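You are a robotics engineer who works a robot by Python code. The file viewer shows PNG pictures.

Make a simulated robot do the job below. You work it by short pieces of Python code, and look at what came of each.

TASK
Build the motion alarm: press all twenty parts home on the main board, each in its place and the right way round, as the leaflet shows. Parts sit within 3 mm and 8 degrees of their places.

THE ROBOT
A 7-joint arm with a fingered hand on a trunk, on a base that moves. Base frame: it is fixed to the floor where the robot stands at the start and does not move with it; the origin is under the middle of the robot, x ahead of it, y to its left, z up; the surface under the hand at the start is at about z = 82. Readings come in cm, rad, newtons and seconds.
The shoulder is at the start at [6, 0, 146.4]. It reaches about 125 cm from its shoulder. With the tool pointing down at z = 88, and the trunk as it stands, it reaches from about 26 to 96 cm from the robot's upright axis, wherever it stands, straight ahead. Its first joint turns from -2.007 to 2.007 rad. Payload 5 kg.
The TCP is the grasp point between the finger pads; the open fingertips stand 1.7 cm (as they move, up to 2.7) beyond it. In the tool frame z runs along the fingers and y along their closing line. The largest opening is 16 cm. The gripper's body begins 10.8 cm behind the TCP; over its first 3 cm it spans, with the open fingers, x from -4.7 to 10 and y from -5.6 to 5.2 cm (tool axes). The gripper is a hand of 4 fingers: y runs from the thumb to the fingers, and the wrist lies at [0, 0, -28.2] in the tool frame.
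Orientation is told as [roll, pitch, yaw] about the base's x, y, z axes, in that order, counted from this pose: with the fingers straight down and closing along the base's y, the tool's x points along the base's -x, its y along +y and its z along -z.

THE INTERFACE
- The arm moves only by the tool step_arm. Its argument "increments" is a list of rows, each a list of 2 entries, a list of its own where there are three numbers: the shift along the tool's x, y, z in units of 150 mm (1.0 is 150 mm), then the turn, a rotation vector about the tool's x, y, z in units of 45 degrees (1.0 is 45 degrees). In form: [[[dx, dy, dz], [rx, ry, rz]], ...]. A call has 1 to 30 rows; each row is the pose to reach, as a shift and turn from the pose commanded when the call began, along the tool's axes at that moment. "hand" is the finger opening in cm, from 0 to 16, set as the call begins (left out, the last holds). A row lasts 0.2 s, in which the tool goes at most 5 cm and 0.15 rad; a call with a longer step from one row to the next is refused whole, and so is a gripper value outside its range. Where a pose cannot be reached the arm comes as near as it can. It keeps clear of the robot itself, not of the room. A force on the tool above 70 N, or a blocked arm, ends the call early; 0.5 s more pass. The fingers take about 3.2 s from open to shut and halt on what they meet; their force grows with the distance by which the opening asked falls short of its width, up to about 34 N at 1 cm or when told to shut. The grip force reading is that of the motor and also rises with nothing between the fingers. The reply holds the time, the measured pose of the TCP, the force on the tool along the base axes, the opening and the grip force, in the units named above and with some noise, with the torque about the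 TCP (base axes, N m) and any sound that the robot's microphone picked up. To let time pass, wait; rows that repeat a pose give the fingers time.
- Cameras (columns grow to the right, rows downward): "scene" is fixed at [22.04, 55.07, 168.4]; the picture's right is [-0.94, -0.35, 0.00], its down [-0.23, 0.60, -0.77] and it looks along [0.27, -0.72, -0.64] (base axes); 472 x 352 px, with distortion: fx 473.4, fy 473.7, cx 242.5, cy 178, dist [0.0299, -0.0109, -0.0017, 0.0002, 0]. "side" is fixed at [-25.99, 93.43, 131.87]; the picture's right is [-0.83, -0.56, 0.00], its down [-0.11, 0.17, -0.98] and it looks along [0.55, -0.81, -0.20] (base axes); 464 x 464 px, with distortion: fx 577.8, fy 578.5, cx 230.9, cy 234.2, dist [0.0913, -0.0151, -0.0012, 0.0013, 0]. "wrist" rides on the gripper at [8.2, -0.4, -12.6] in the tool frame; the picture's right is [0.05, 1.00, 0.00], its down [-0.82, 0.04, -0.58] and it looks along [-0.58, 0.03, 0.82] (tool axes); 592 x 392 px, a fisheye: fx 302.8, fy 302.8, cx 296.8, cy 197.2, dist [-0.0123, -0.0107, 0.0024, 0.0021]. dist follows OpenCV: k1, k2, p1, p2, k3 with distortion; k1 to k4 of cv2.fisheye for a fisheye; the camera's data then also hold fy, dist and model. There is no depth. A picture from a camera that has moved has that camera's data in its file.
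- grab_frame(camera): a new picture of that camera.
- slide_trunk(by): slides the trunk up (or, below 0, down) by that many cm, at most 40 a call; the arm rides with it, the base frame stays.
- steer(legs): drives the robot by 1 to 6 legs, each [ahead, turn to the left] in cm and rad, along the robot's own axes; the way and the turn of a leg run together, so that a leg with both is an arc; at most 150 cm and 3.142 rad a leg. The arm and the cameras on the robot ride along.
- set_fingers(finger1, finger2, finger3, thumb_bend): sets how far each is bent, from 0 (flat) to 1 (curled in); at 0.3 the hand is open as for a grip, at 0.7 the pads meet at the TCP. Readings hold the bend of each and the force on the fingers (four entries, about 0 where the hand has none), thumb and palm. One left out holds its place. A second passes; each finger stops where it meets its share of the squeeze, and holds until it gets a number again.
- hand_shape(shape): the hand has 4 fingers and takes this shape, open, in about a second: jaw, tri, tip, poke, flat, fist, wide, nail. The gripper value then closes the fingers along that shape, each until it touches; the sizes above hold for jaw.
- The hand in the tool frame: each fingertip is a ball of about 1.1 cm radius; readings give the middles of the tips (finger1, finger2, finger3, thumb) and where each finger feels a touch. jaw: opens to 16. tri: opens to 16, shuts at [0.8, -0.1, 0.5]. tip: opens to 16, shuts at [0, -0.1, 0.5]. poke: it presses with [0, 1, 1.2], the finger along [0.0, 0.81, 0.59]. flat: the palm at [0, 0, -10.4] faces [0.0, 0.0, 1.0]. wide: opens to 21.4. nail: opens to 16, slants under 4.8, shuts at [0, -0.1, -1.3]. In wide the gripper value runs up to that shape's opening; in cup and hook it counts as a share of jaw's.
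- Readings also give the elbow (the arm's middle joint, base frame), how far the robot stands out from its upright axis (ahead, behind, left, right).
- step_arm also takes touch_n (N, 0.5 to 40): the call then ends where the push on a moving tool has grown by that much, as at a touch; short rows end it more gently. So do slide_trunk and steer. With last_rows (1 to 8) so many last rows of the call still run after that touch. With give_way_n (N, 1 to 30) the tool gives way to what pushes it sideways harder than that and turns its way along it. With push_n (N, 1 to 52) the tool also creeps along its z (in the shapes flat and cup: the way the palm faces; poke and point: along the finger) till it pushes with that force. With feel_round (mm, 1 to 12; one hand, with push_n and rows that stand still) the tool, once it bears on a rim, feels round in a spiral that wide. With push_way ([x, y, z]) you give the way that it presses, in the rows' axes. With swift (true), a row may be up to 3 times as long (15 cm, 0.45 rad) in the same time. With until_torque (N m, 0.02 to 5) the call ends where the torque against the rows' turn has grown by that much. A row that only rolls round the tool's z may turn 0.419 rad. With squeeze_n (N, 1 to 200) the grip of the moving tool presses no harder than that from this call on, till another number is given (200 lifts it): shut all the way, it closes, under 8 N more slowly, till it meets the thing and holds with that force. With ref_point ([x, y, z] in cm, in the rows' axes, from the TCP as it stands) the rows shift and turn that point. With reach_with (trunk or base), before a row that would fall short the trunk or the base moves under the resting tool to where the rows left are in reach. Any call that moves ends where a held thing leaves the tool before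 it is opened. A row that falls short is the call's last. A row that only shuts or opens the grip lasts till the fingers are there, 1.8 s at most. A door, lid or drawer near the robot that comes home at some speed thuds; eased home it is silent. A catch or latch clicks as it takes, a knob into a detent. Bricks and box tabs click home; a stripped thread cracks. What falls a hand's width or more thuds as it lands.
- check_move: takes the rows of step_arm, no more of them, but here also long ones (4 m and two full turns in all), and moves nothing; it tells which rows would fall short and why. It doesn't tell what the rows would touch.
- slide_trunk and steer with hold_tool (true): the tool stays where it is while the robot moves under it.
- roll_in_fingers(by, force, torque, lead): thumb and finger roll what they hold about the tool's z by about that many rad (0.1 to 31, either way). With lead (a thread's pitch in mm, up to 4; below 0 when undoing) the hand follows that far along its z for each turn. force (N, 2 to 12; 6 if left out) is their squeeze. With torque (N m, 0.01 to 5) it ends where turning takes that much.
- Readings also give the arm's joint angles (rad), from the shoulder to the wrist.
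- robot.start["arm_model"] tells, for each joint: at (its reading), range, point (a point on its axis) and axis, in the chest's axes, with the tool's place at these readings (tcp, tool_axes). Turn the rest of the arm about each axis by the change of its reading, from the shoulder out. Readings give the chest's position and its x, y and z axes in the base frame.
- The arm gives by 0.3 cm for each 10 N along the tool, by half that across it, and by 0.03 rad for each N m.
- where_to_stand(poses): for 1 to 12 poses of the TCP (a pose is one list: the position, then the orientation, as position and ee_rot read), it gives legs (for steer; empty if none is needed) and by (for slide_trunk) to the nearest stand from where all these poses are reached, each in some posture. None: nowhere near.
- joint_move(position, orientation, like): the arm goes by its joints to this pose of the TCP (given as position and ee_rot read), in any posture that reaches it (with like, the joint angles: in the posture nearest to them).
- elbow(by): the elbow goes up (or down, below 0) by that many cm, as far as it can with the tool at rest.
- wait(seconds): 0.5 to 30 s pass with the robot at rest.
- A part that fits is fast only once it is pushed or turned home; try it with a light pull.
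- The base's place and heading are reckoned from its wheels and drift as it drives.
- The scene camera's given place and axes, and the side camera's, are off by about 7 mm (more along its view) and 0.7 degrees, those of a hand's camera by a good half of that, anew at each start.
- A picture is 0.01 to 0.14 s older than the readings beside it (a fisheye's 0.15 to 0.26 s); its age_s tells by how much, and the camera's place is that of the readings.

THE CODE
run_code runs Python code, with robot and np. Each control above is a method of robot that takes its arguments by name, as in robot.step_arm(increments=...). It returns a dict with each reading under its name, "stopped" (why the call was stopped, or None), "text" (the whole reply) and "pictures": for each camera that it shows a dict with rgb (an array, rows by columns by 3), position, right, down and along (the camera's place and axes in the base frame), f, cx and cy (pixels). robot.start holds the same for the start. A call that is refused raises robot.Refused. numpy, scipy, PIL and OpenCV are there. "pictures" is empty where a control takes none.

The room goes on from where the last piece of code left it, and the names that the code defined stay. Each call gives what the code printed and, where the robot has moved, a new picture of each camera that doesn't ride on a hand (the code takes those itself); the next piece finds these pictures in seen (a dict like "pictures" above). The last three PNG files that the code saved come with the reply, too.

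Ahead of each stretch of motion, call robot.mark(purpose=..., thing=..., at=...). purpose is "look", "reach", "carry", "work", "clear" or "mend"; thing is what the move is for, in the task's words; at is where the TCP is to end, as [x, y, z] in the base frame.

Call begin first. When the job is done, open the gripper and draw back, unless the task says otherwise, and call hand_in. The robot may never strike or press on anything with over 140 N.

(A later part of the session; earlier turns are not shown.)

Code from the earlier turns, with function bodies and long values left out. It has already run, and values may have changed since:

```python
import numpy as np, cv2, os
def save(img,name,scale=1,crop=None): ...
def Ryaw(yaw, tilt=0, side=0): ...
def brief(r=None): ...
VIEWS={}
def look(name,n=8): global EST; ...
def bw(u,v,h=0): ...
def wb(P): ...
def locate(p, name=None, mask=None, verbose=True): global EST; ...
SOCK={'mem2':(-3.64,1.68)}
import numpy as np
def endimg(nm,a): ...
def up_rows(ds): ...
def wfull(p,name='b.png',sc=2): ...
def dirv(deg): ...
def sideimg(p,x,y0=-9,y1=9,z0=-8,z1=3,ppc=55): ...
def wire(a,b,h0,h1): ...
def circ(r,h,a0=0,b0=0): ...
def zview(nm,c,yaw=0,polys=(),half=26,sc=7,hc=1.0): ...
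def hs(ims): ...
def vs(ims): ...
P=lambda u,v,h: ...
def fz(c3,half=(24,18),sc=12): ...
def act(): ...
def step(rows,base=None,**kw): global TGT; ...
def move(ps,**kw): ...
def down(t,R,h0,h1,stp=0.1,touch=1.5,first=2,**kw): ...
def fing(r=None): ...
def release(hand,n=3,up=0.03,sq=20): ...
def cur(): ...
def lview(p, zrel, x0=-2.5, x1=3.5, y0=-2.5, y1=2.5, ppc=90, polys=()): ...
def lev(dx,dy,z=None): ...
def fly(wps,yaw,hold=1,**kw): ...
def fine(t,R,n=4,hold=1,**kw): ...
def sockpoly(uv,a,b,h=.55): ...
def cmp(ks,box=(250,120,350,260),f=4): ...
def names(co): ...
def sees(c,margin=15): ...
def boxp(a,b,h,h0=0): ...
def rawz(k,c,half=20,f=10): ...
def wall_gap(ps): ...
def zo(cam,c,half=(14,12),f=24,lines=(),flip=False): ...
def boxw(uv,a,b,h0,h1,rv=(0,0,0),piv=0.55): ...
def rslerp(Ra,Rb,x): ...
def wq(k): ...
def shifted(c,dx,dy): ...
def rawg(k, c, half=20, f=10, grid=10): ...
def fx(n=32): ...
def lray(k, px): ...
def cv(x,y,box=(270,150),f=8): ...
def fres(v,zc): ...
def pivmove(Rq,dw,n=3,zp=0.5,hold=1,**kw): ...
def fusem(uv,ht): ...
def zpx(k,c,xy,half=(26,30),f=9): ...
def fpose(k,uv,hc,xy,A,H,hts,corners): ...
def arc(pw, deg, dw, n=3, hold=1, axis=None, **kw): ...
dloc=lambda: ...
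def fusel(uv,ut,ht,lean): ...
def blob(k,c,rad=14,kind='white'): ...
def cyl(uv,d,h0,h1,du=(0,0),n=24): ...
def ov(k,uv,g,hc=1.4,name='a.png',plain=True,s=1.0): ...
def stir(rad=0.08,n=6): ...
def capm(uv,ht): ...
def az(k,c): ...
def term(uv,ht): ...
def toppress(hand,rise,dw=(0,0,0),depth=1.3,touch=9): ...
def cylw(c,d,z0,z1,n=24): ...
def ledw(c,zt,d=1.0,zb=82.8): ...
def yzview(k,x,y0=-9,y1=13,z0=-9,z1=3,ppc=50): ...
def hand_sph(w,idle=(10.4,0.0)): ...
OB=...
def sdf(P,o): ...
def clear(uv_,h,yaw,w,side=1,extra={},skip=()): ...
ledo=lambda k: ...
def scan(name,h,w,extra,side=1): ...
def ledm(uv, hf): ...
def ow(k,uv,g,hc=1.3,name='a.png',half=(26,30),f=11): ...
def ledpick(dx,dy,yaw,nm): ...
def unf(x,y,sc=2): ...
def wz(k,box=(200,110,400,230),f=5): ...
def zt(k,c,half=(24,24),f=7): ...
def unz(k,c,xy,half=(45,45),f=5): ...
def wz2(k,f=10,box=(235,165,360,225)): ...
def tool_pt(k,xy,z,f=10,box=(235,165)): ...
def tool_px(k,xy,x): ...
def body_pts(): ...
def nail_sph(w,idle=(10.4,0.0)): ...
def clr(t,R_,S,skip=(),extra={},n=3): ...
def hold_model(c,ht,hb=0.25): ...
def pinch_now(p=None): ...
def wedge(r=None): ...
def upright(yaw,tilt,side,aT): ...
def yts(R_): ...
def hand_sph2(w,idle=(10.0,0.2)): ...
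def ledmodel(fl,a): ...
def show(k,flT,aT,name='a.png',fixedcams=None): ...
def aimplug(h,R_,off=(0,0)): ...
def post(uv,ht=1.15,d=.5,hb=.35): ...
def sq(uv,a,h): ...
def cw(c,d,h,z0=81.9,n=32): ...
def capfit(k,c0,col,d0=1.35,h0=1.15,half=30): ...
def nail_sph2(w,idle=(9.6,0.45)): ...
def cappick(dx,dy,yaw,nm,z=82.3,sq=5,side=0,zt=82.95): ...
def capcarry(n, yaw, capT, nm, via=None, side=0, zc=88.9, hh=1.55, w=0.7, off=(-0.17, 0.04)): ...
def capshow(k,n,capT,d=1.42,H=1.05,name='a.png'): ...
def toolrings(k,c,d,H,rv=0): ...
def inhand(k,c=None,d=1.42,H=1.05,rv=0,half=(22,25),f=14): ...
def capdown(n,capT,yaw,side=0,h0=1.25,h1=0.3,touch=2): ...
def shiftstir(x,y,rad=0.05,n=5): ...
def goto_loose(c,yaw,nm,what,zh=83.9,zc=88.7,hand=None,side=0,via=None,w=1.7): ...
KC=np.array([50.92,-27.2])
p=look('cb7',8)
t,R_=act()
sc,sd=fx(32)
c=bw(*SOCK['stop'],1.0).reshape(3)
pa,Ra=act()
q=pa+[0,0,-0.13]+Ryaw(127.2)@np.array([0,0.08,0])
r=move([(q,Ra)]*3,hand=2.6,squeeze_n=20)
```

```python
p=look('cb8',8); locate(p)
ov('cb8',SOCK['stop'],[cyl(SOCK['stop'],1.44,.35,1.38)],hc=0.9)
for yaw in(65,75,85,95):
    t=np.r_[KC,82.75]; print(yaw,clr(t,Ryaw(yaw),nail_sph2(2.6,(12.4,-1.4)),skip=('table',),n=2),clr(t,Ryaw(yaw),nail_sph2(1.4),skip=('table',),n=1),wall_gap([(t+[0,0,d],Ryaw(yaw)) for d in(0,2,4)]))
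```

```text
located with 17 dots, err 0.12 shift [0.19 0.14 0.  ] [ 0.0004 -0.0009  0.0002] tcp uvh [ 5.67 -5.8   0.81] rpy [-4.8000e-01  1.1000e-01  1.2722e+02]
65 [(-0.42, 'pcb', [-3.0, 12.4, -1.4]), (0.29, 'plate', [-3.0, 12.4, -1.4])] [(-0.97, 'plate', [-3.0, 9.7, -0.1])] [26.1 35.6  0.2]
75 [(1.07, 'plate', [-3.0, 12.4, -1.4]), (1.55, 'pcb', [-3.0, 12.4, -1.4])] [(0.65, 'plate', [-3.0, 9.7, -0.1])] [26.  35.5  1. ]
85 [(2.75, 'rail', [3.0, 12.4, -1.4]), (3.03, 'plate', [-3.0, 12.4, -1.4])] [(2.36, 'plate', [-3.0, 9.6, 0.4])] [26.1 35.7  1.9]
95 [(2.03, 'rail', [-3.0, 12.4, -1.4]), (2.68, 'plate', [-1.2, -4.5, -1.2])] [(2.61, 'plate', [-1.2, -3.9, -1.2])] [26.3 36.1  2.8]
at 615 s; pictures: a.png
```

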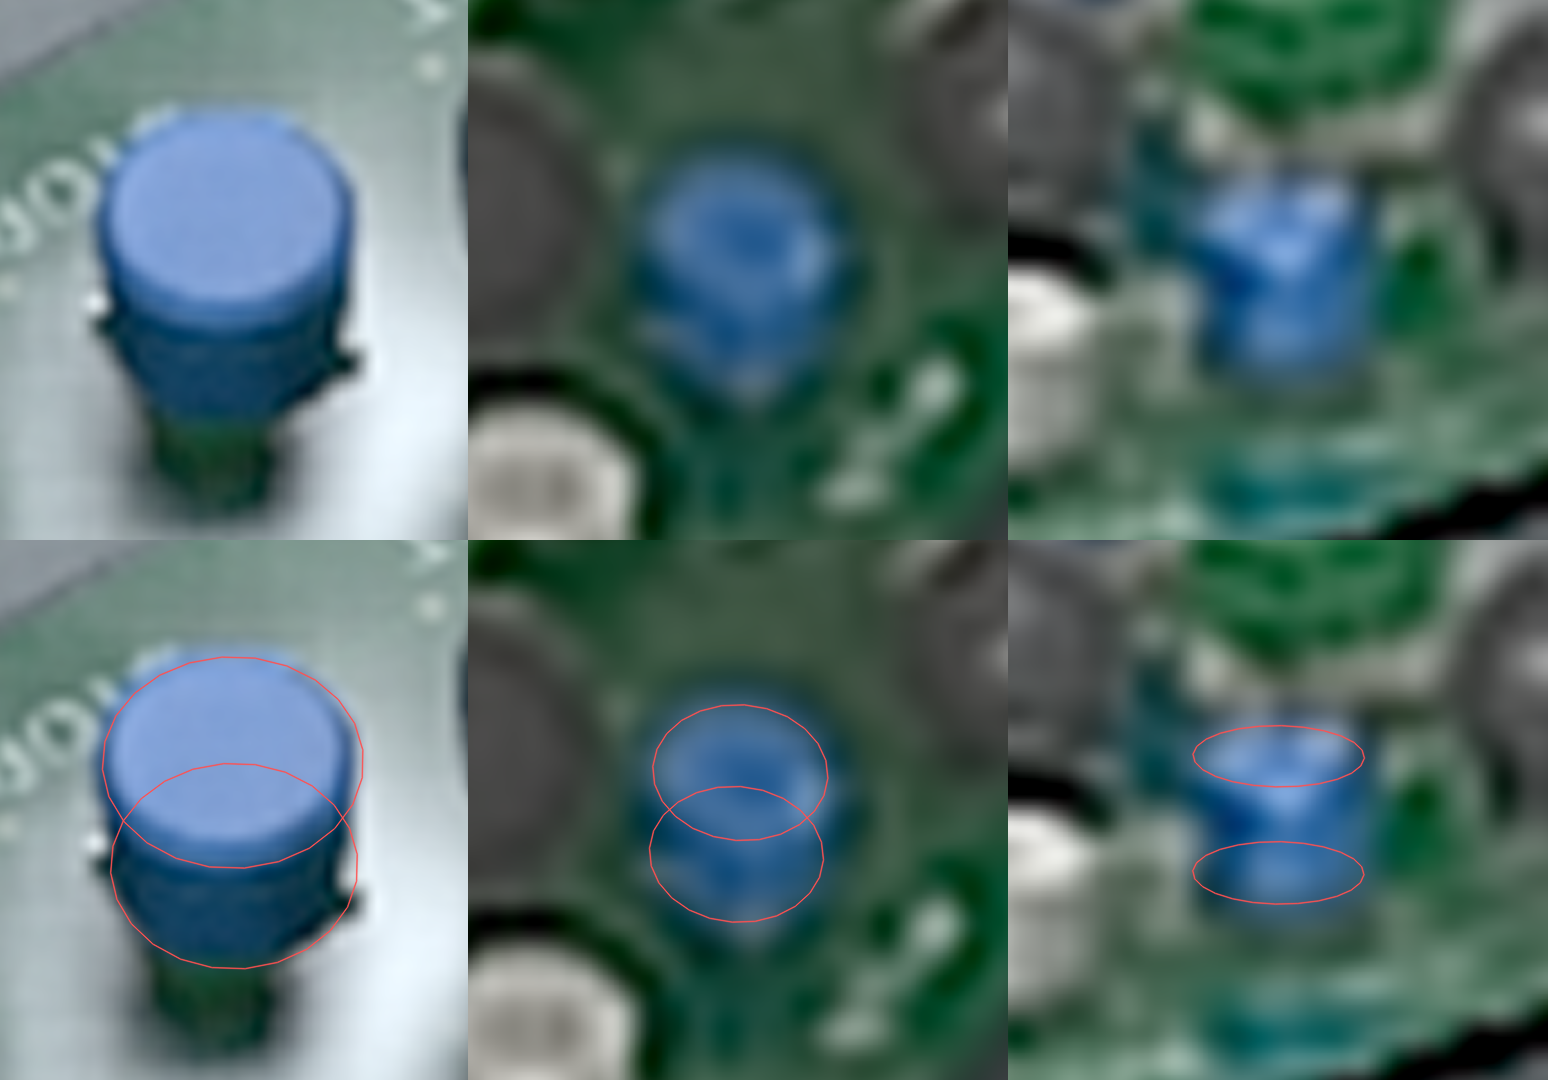

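```python
p=goto_loose(KC,97,'kn1','silver knob',zh=84.4,zc=88.0,w=2.6)
save(lview(p,p['pose'][0][2]-83.48,-2.5,2.8,-3,3,ppc=130),'a.png'); wfull(p,'b.png'); print(np.round(yts(p['pose'][1]),1))
```

```text
9 rows; gaps [26.4 36.2  3.2] | every row is in reach
[(0.59, 'zA'), (1.39, 'zA'), (2.28, 'zA'), (2.0, 'r2'), (2.25, 'r2'), (3.66, 'pir'), (3.6, 'table'), (1.98, 'table'), (1.4, 'table')]
9 rows; gaps [26.4 36.2  3.2] | every row is in reach
t 617.1 pos [50.79, -27.41, 84.43] rpy [ 0.2  0.1 97.1] F [-0.2, 0.0, 0.1] T [0.01, -0.01, -0.02] w 2.48 g 0.1 stop None
[[3.03, 12.31, -1.24], [0.01, 2.29, -1.16], [-3.06, 12.27, -1.37], [0.02, -2.59, -1.38]] [0.0, 0.1, 0.0, 0.0, 0.1, 0.1] None
[ 50.73 -27.36  84.45]
[97.1 -0.1  0.2]
at 617 s; pictures: scene, side, a.png, b.png
```

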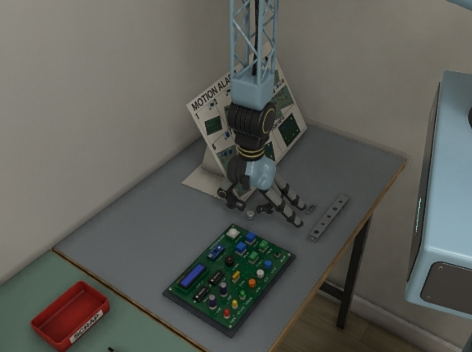

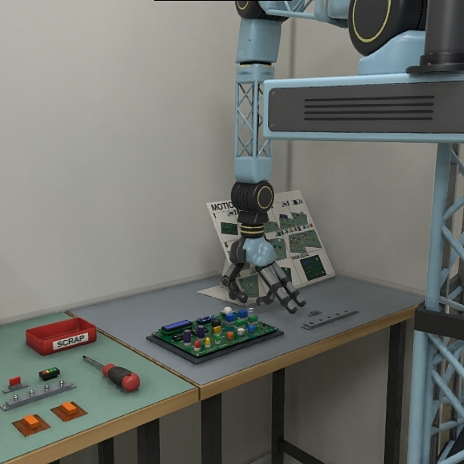

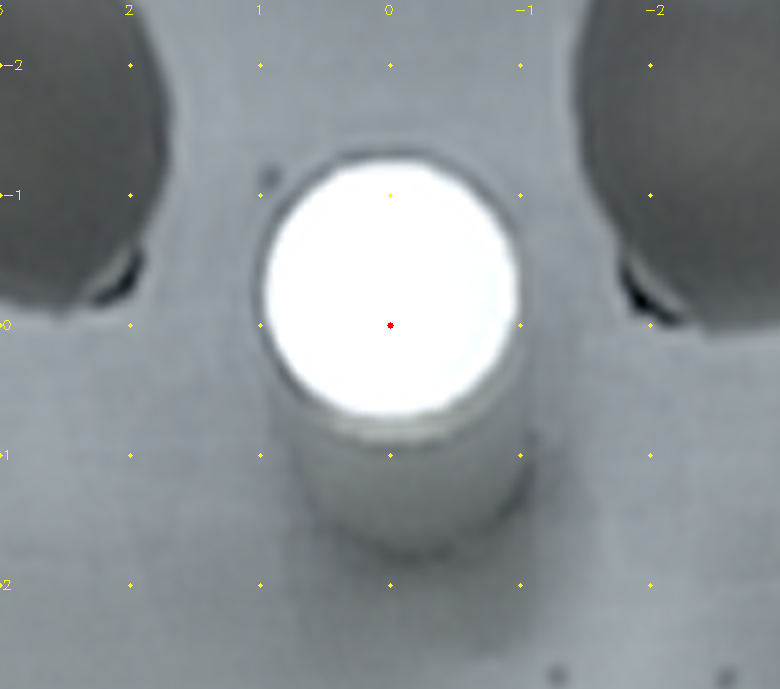

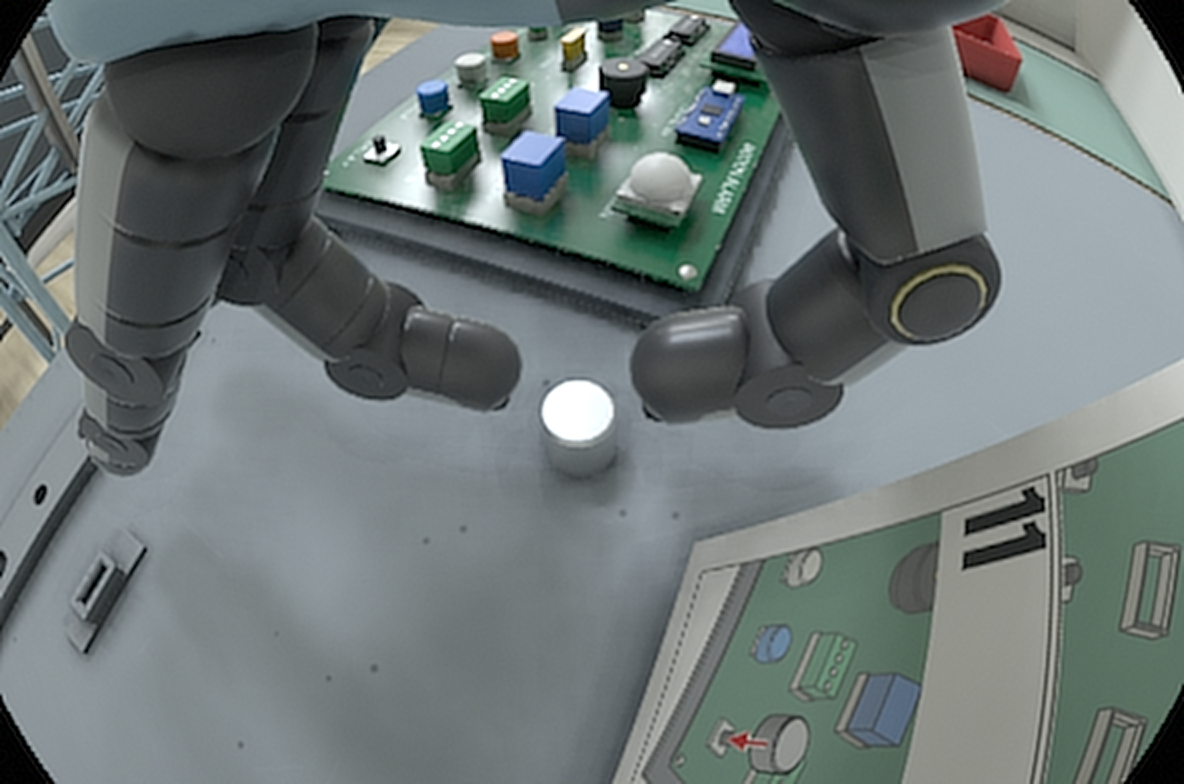

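```python
tq=lev(-0.24,0.06,82.78); r=fine(tq,Ryaw(97),n=4,hold=1); fing()
p=look('kn2',8); print(p['pose'][0].round(2))
knT=np.array([0,-.1,.85])
save(hs([inhand('kn2',None,half=(34,36),f=9),inhand('kn2',knT,2.12,1.6,half=(34,36),f=9)]),'a.png')
# triangulate the top from the two wrist views
def topc(k):
    p=VIEWS[k]; im=p['rgb'].astype(float).min(2); m=np.zeros(im.shape,np.uint8); m[140:230,255:345]=im[140:230,255:345]>im[140:230,255:345].max()-25
    cs=max(cv2.findContours(m,cv2.RETR_EXTERNAL,cv2.CHAIN_APPROX_NONE)[0],key=len); return np.array(cv2.fitEllipse(cs)[0]),cv2.fitEllipse(cs)[1]
print(topc('kn1'),topc('kn2'))
```

```text
t 618.2 pos [50.55, -27.21, 82.73] rpy [ 0.2  0.2 97.2] F [0.6, 0.2, -0.1] T [-0.02, 0.02, -0.01] w 2.48 g 0.0 stop None
[[3.03, 12.31, -1.24], [0.01, 2.29, -1.16], [-3.06, 12.27, -1.37], [0.02, -2.59, -1.38]] [0.1, 0.0, 0.1, 0.0, 0.0, 0.1] None
[ 50.56 -27.18  82.79]
(array([306.59667969, 186.40473938]), (22.354816436767578, 28.662694931030273)) (array([304.65866089, 199.90873718]), (21.9481201171875, 29.68841552734375))
at 618 s; pictures: scene, side, a.png
```

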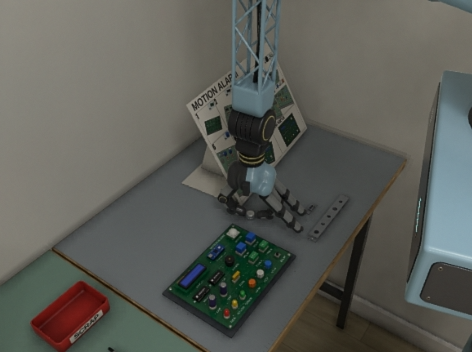

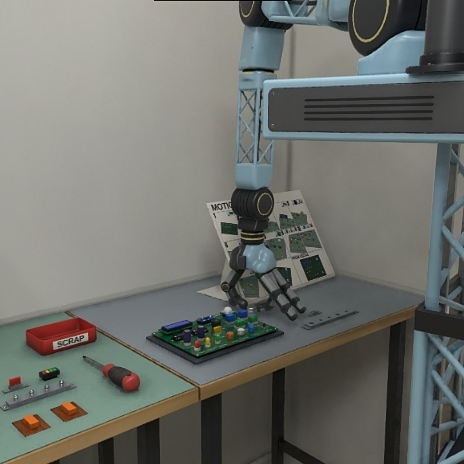

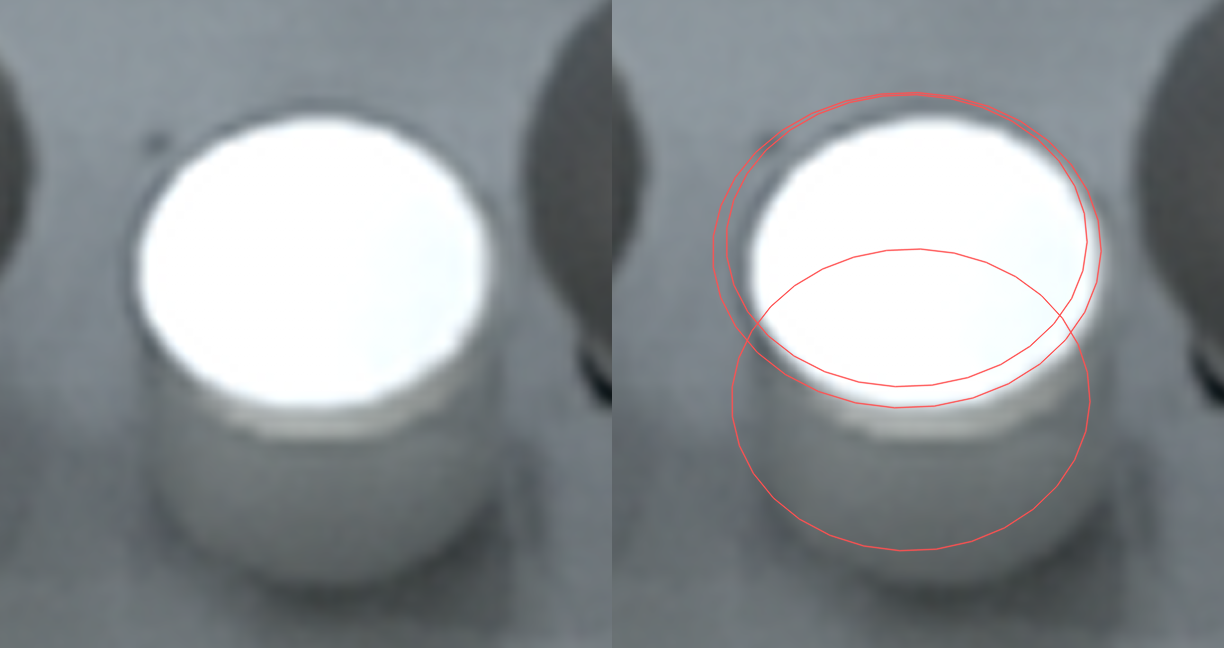

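```python
pa,Ra=cur(); q=pa+Ryaw(97)@np.array([0.1,-0.07,0.02]); q0=q.copy()
r=move([(q,Ra)]*5,hand=0,squeeze_n=5); fing(); wedge()
p=look('kn3',8); print(p['pose'][0].round(2))
knT=np.array([0.04,-.12,.93])
save(hs([inhand('kn3',None,half=(34,36),f=9),inhand('kn3',knT,2.12,1.68,half=(34,36),f=9)]),'a.png')
```

```text
t 619.7 pos [50.6, -27.14, 82.83] rpy [ 0.2  0.2 97.1] F [-0.2, 0.2, 1.4] T [-0.01, -0.01, 0.0] w 1.5 g 5.0 stop None
[[2.9, 11.08, -0.35], [0.05, 1.67, -1.12], [-2.97, 11.22, -0.45], [0.02, -2.16, -1.35]] [0.1, 3.2, 0.0, 0.0, 3.4, 0.0] [None, [0.02, 0.93, -0.84], None, [0.07, -1.14, -0.87]]
contact dirs (tool) [[-0.03, -0.74, 0.28], [0.05, 1.02, 0.48]] world [[0.73, 0.12, -0.28], [-1.01, -0.18, -0.48]]
[ 50.61 -27.27  82.8 ]
at 620 s; pictures: scene, side, a.png
```

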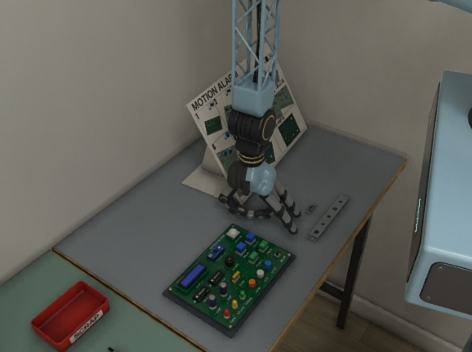

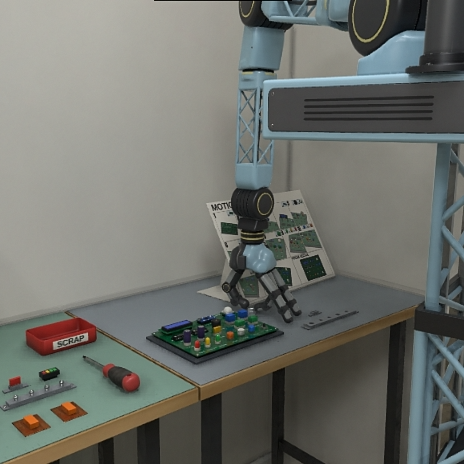

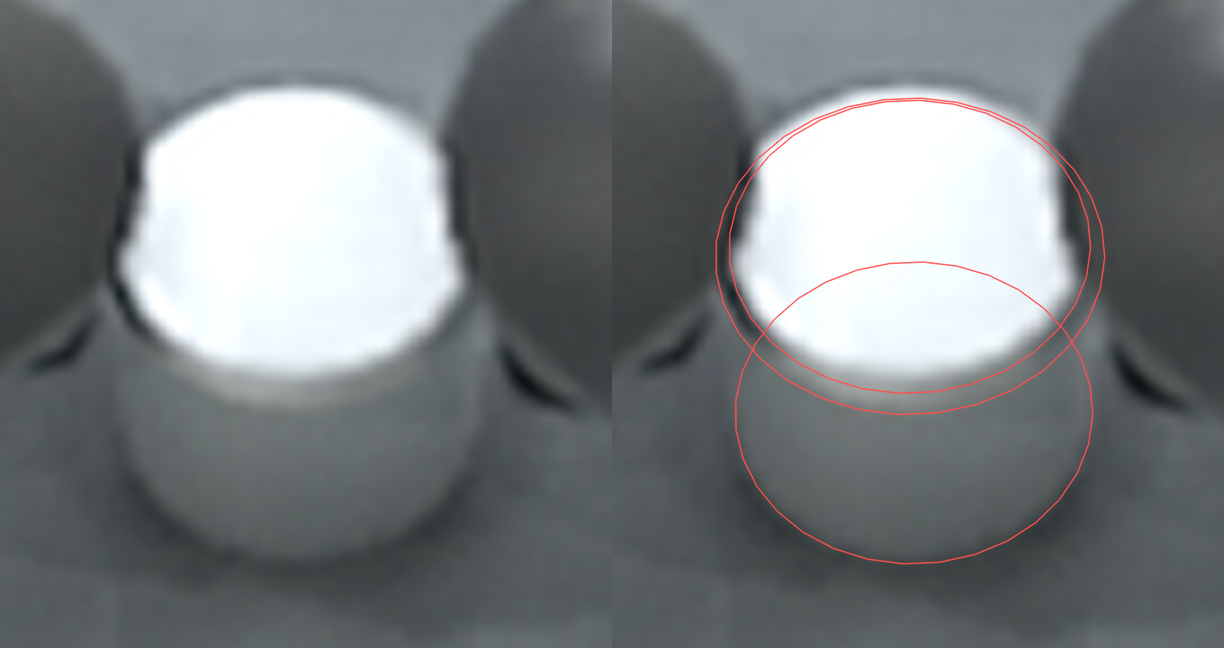

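```python
pa,Ra=cur()
r=move([(pa+[0,0,d],Ra) for d in(0.03,0.2)],hand=2.1); 
q=pa+[0,0,0.2]
r=move([(q,Ra)]*4,hand=0,squeeze_n=5); fing(); wedge()
p=look('kn4',8); print(p['pose'][0].round(2))
knT=np.array([-0.06,-.1,1.05])
save(hs([inhand('kn4',None,half=(34,36),f=9),inhand('kn4',knT,2.12,1.7,half=(34,36),f=9)]),'a.png')
```

```text
t 621.2 pos [50.63, -27.2, 82.88] rpy [ 0.2  0.2 97.1] F [0.0, 0.3, 0.9] T [0.02, 0.0, 0.02] w 2.04 g 0.0 stop None
t 622.6 pos [50.64, -27.36, 82.98] rpy [ 0.2  0.2 97.1] F [-0.9, -0.6, 2.8] T [0.03, 0.0, -0.01] w 1.26 g 5.4 stop None
[[3.07, 10.56, -0.03], [-0.05, 1.6, -1.22], [-2.99, 11.1, -0.39], [0.02, -2.02, -1.38]] [0.0, 5.1, 0.1, 0.0, 4.1, 0.0] [None, [0.01, 0.91, -0.46], None, [0.11, -1.25, -0.38]]
contact dirs (tool) [[0.06, -0.69, 0.76], [0.09, 0.77, 1.0]] world [[0.69, 0.02, -0.76], [-0.76, -0.19, -1.0]]
[ 50.65 -27.32  83.03]
at 623 s; pictures: scene, side, a.png
```

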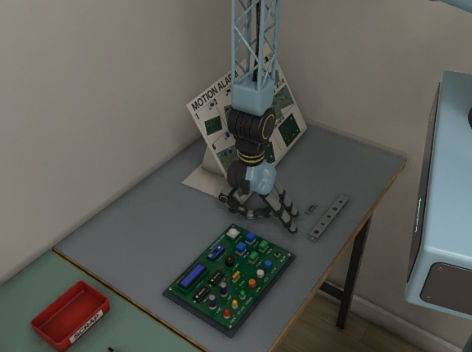

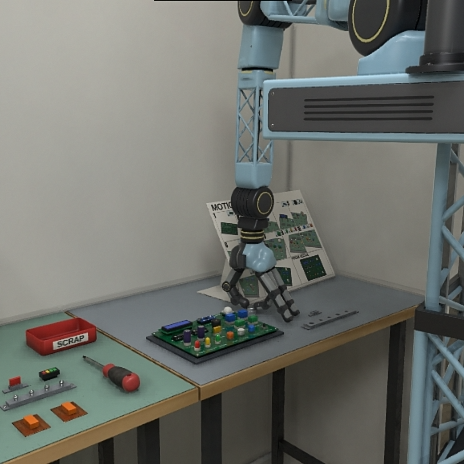

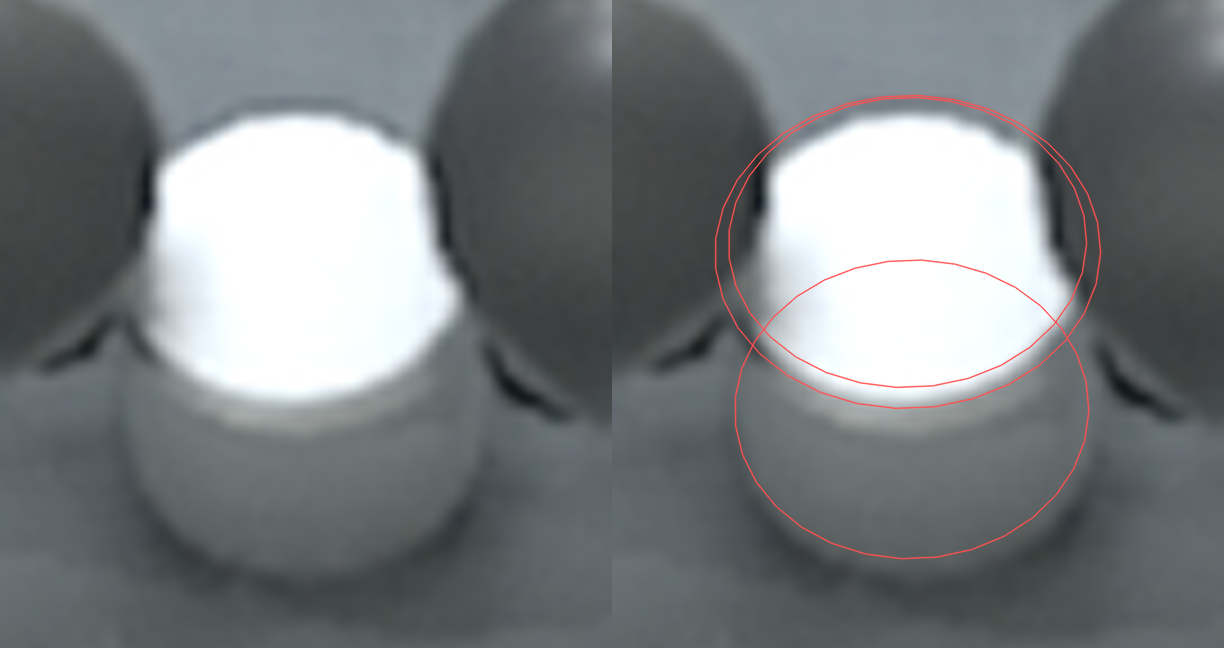

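```python
knT=np.array([0.06,-.13,1.05])
R_=Ryaw(29); t=bw(*SOCK['delay'],.35).reshape(3)-R_@(knT-[0,0,.15]); print(clr(t,R_,nail_sph2(1.35),skip=('pdelay','bdelay')),clr(t+[0,0,.1],R_,nail_sph2(2.4),skip=('pdelay','bdelay')))
robot.mark(purpose="carry",thing="silver knob",at=t.round(2).tolist())
th=bw(*SOCK['delay'],1.7).reshape(3)-R_@knT+[-0.23,-0.03,0]; pa,_=cur()
wps=[[pa[0],pa[1],86.0],[pa[0]-2.5,pa[1]+2.2,88.3],[th[0]+1.0,th[1]-1.5,88.3],[th[0],th[1],87.5],th]
ps=fly(wps,29,v=2.8,lead=2,tail=2,blend=1.0,dry=True)
S=np.vstack([nail_sph2(1.3),[np.r_[knT+[0,0,-1.06],1.06]],[[1.06*np.cos(a)+knT[0],1.06*np.sin(a)+knT[1],knT[2],.02] for a in np.arange(12)*np.pi/6]])
cl=[clr(t_,Q,S,n=1)[0][:2] for t_,Q in ps]; print(cl)
assert min(c[0] for c in cl[1:])>0.3
r=fly(wps,29,v=2.8,lead=2,tail=2,blend=1.0); fing(); wedge()
p=look('kn5',8); locate(p)
def knshow(k,T):
    t,R_=VIEWS[k]['pose']; q=wb(t+R_@T); print('knob underside uvh',q.round(2),'error',(q[:2]-SOCK['delay']).round(2))
    g=[cyl(q[:2],2.12,q[2],q[2]+1.6),cyl(SOCK['delay'],.5,.35,1.0)+[sq(SOCK['delay'],.6,.35)]]
    ov(k,SOCK['delay'],g,hc=(q[2]+1.7)/2+.2,s=1.35)
knshow('kn5',knT); save(hs([inhand(k,knT,2.12,1.7,half=(34,36),f=9) for k in('kn4','kn5')]),'b.png')
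```

```text
[(0.6, 'zB', [0.0, -2.5, -1.6]), (0.95, 'plate', [-3.0, 9.6, 0.4]), (1.02, 'pcb', [-3.0, 9.6, 0.4])] [(0.56, 'zB', [0.0, -2.6, -1.4]), (1.04, 'plate', [-3.0, 9.6, 0.4]), (1.07, 'pcb', [-3.0, 9.6, 0.4])]
14 rows; gaps [26.6 36.1  3. ] | every row is in reach
[(0.04, 'table'), (1.1, 'table'), (2.8, 'table'), (3.85, 'table'), (3.37, 'pcb'), (2.76, 'pdelay'), (2.49, 'pdelay'), (2.55, 'r2'), (1.9, 'zB'), (1.6, 'zB'), (1.78, 'zB'), (1.77, 'pdelay'), (0.99, 'pdelay'), (0.7, 'pdelay')]
14 rows; gaps [26.6 36.1  3. ] | every row is in reach
t 626.1 pos [40.32, -16.03, 86.65] rpy [-0.1 -0.1 29. ] F [-0.2, 0.3, 0.3] T [0.01, 0.04, 0.0] w 1.18 g 5.0 stop None
[[2.98, 10.85, -0.19], [0.08, 1.5, -1.08], [-2.99, 10.08, 0.21], [0.02, -2.02, -1.38]] [0.0, 4.1, 0.0, 0.0, 4.1, 0.0] [None, [0.06, 0.78, -0.3], None, [0.07, -1.13, -0.32]]
contact dirs (tool) [[-0.02, -0.72, 0.78], [0.05, 0.89, 1.06]] world [[0.37, -0.62, -0.78], [-0.47, 0.75, -1.06]]
located with 12 dots, err 0.15 shift [ 0.26  0.15 -0.11] [ 0.0004  0.0002 -0.0004] tcp uvh [ 9.23 -5.86  2.7 ] rpy [ 2.000e-02 -6.000e-02  2.901e+01]
knob underside uvh [ 9.36 -5.82  1.65] error [-0.13  0.07]
at 626 s; pictures: scene, side, a.png, b.png
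```

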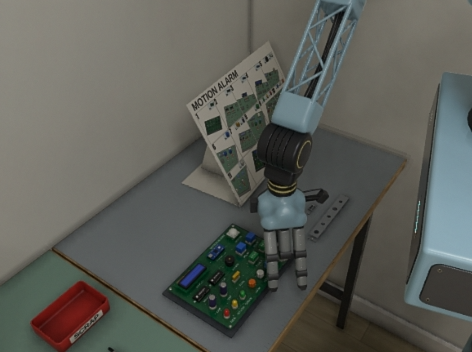

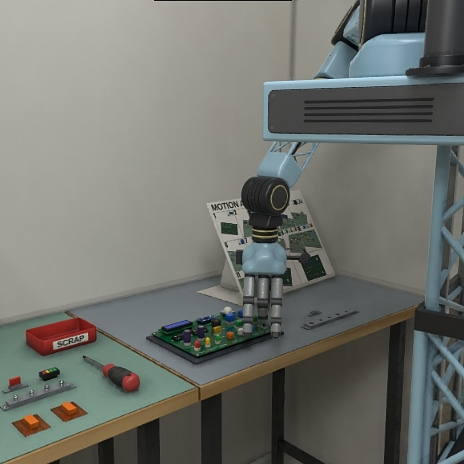

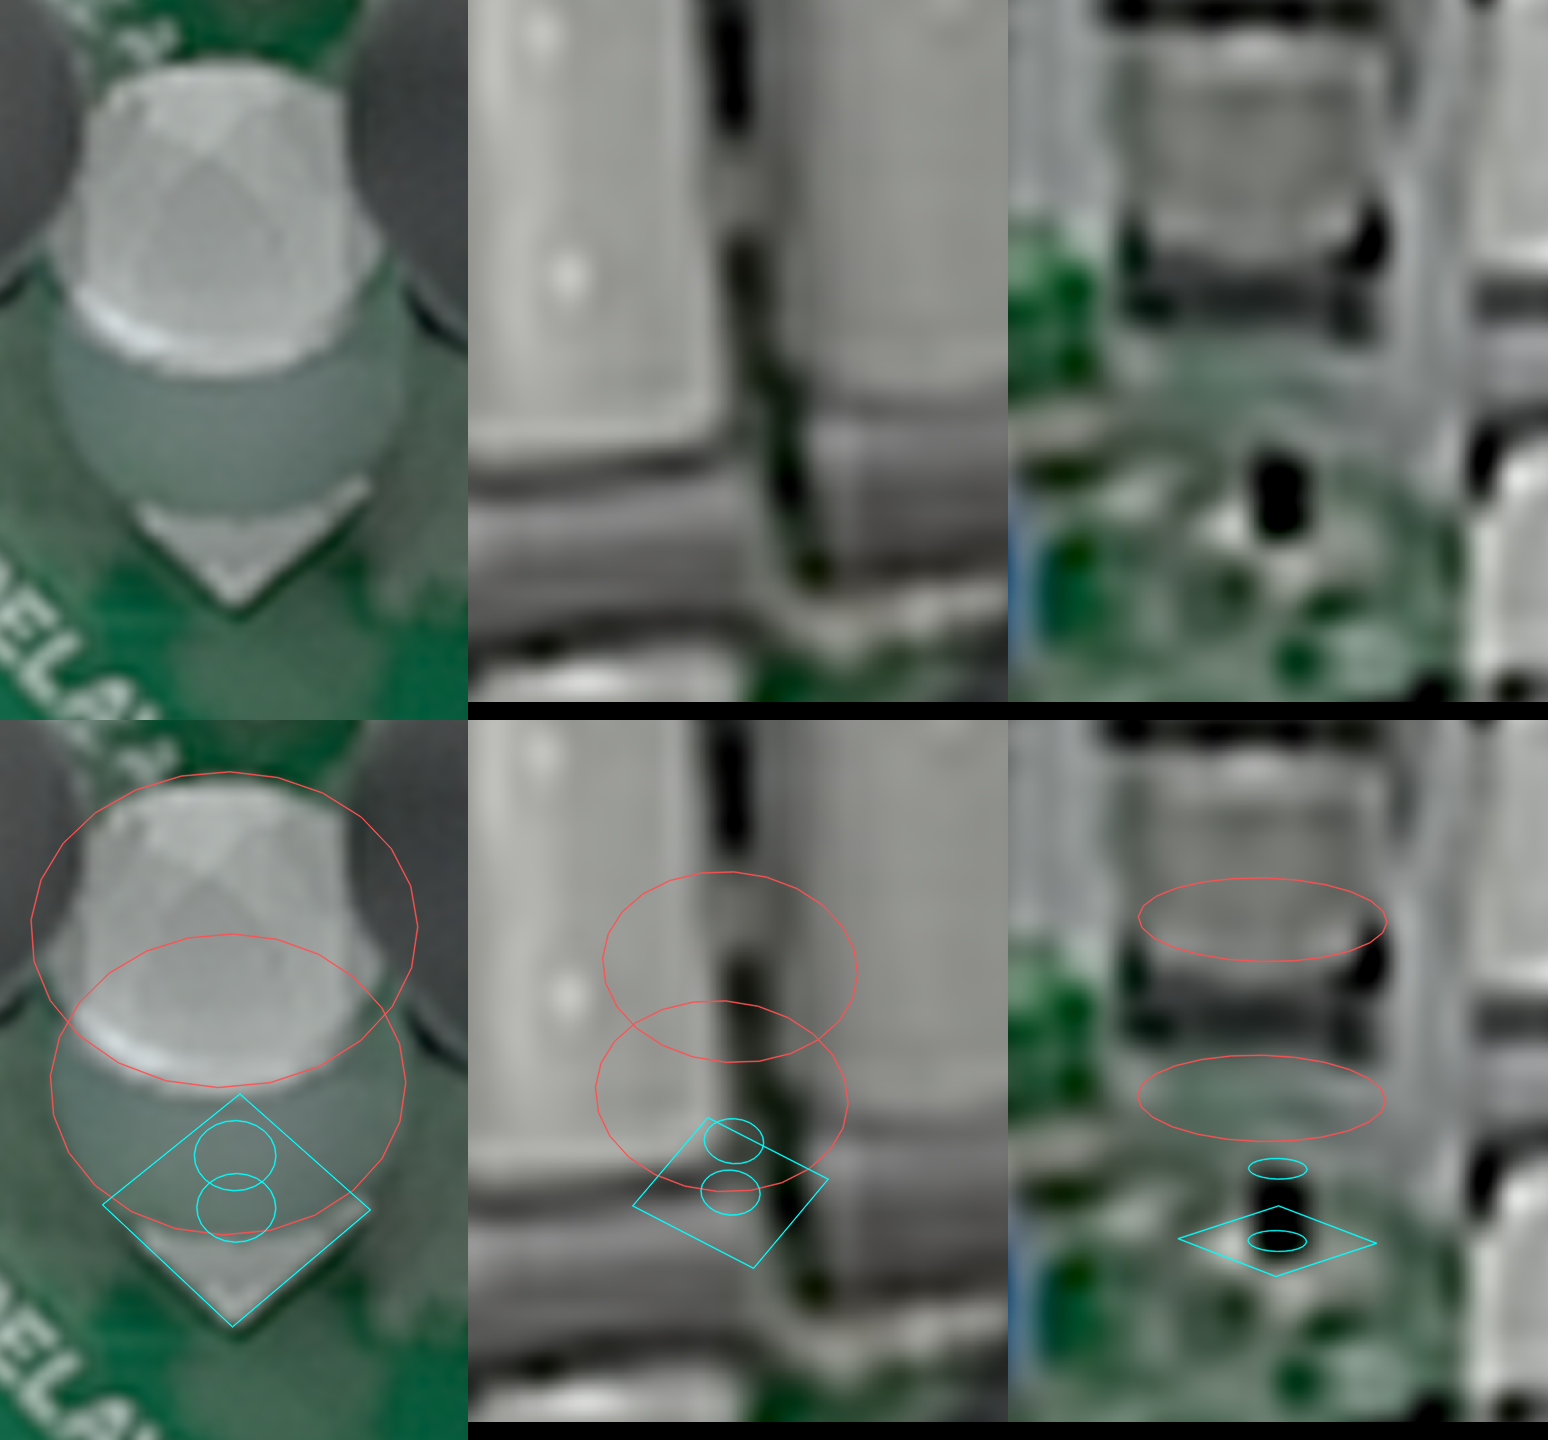

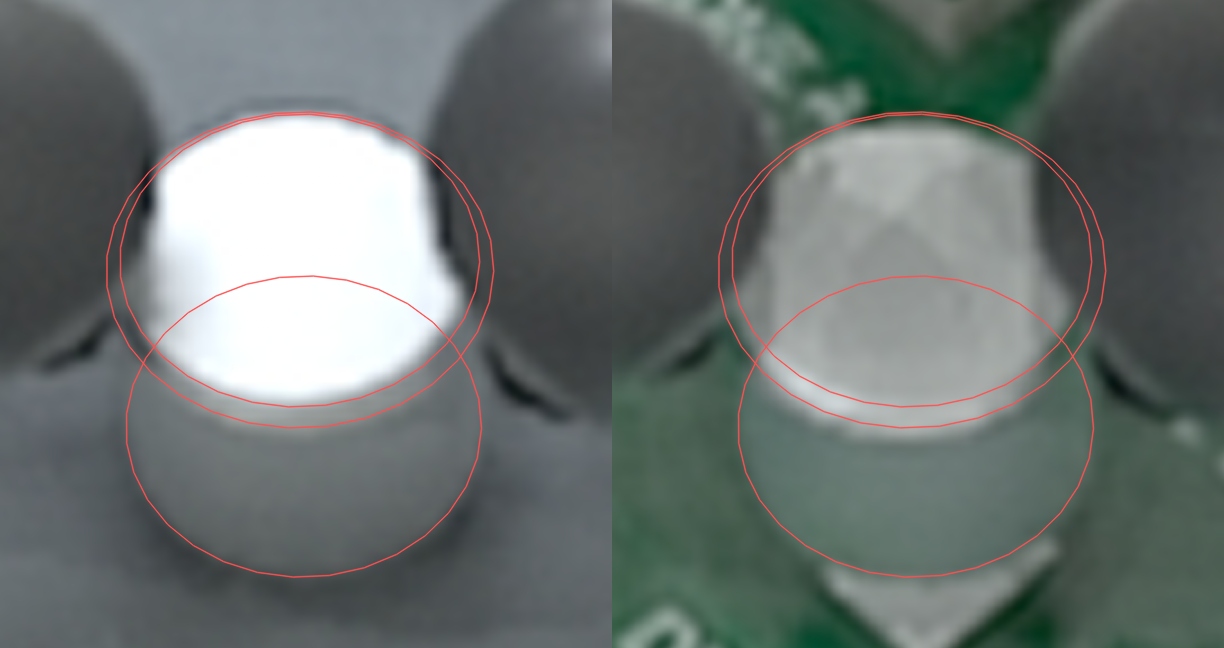

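```python
knT=np.array([0.06,-.12,1.08])
robot.mark(purpose="work",thing="silver knob",at=bw(*SOCK['delay'],1.3).reshape(3).round(2).tolist())
r=capdown('delay',knT,29,h0=1.3,h1=0.4,touch=2)
p=look('kn6',8); locate(p); knshow('kn6',knT); save(hs([inhand(k,knT,2.12,1.7,half=(34,36),f=9) for k in('kn5','kn6')]),'b.png')
```

```text
shift [-0.1  -0.12]
t 628.9 pos [40.31, -16.11, 85.32] rpy [ 0.  -0.1 29. ] F [-0.7, 0.9, -0.4] T [0.01, 0.01, -0.01] w 1.18 g 5.1 stop None
[0.0, 5.1, 0.1, 0.0, 3.7, 0.0] [None, [-0.03, 0.91, -0.28], None, [0.16, -1.14, -0.25]]
located with 15 dots, err 0.16 shift [0.17 0.16 0.07] [-0.0009 -0.0001  0.0015] tcp uvh [ 9.27 -5.84  1.65] rpy [ 2.000e-02 -1.000e-01  2.907e+01]
knob underside uvh [ 9.4  -5.8   0.57] error [-0.09  0.09]
at 629 s; pictures: scene, side, a.png, b.png
```

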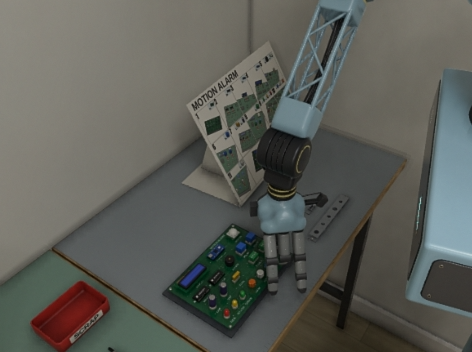

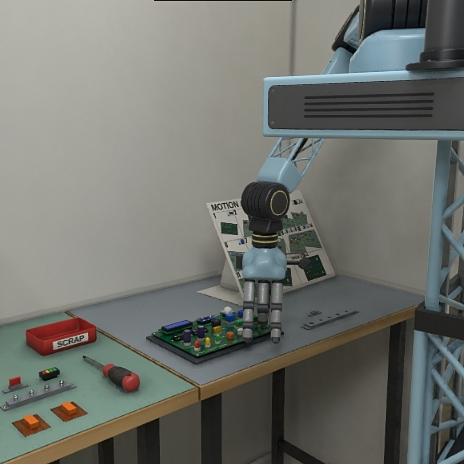

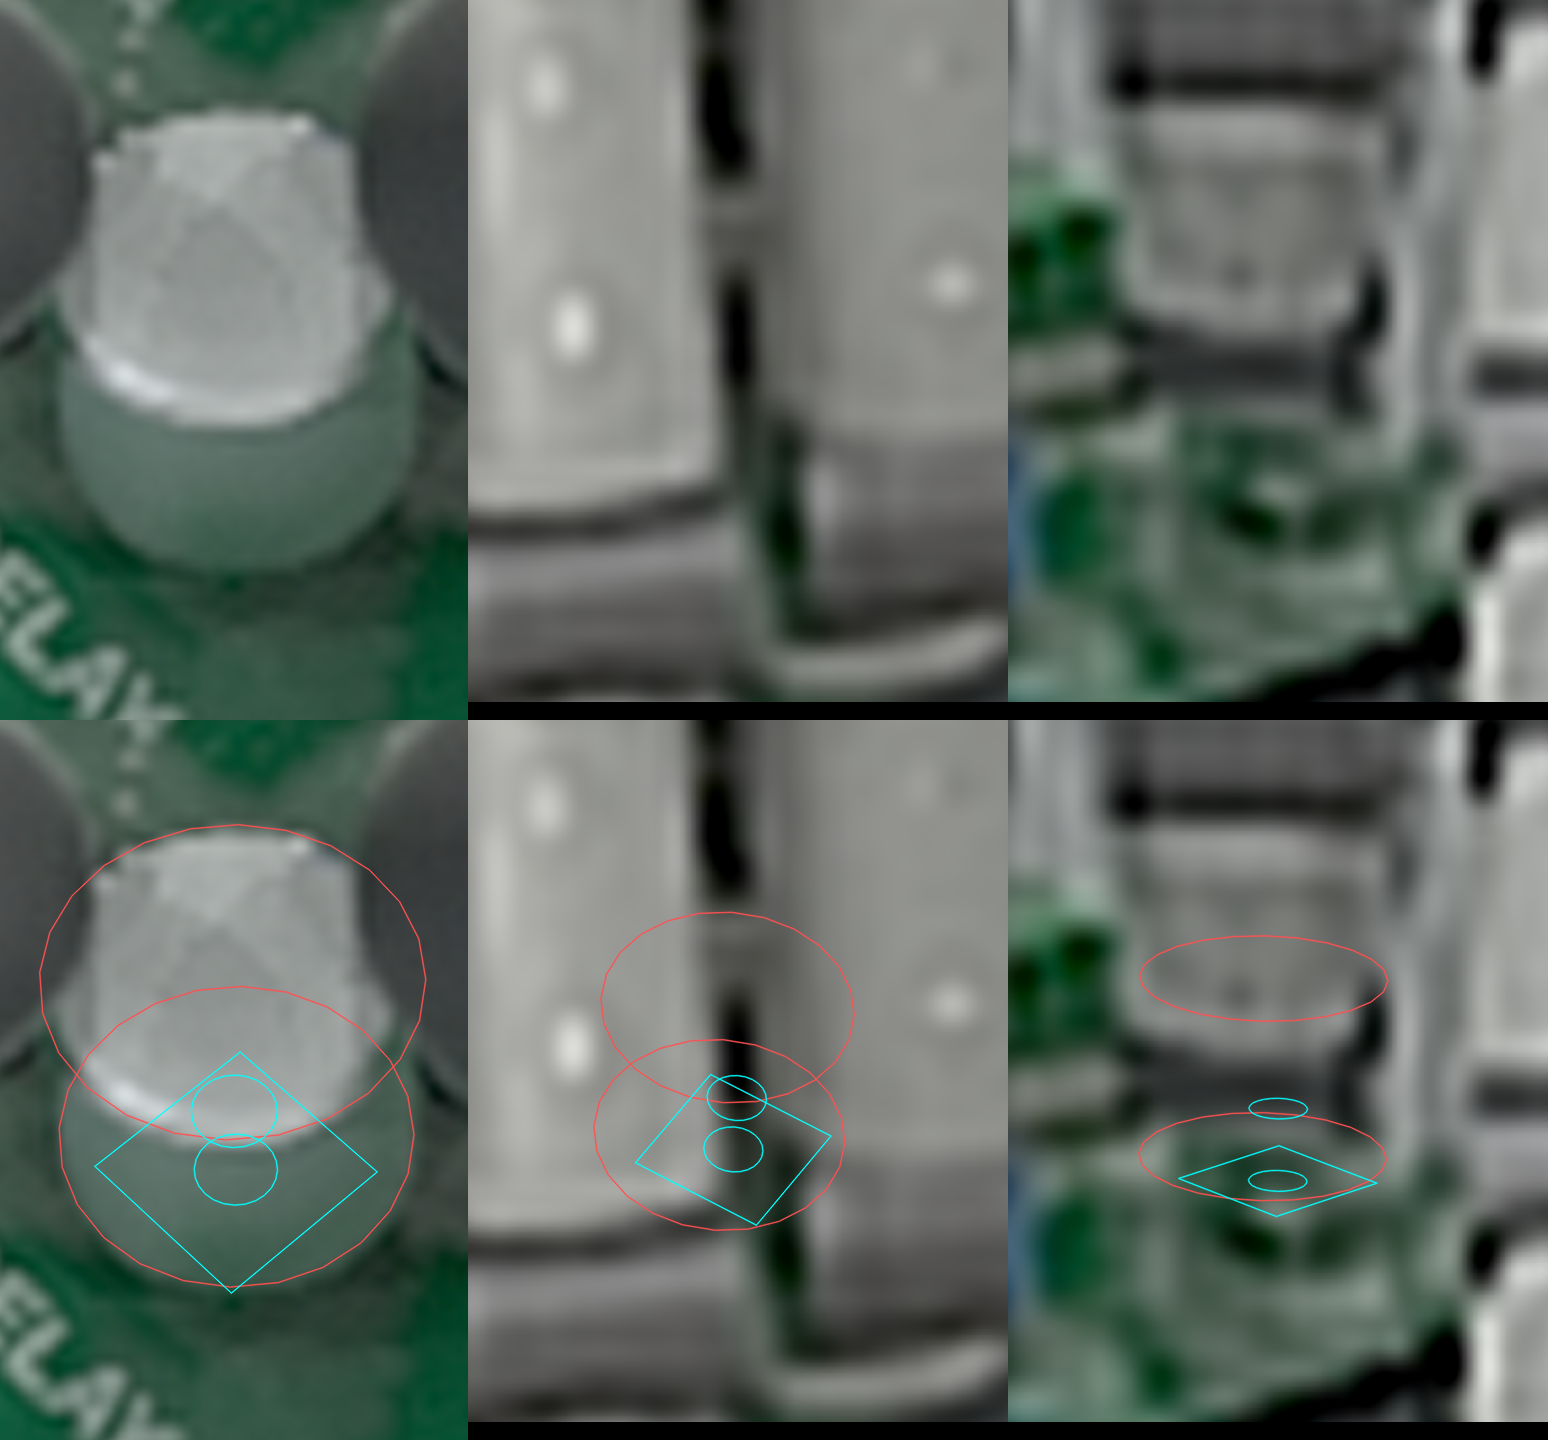

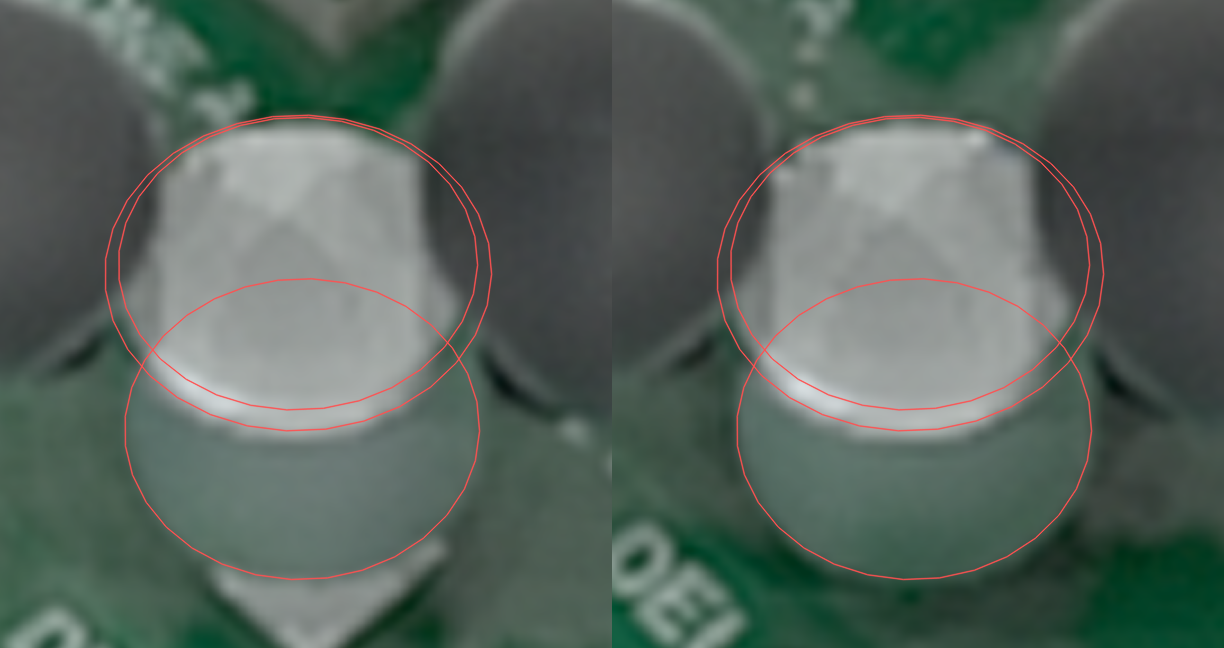

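```python
r=step([[[0,0.04/15,0],[0,0,0]]]*5,hand=0,squeeze_n=6,push_n=9); brief(); fing()
p=look('kn7',8); locate(p); knshow('kn7',knT)
```

```text
>>> heard: snap
t 630.1 pos [40.39, -16.03, 85.03] rpy [-0.1 -0.1 29. ] F [-0.5, -1.7, 9.2] T [0.0, -0.01, -0.02] w 1.35 g 5.9 stop None
[[3.03, 9.98, 0.3], [0.1, 1.57, -1.19], [-3.04, 9.44, 0.48], [-0.05, -2.12, -1.49]] [0.0, 8.5, 0.0, 0.0, 10.2, 0.0] [None, [-0.06, 0.9, -0.24], None, [0.1, -1.19, -0.42]]
located with 15 dots, err 0.22 shift [0.15 0.15 0.02] [ 0.0015 -0.0003  0.0009] tcp uvh [ 9.26 -5.85  1.28] rpy [-2.000e-02 -1.600e-01  2.905e+01]
knob underside uvh [ 9.39 -5.81  0.2 ] error [-0.1   0.08]
at 630 s; pictures: scene, side, a.png
```

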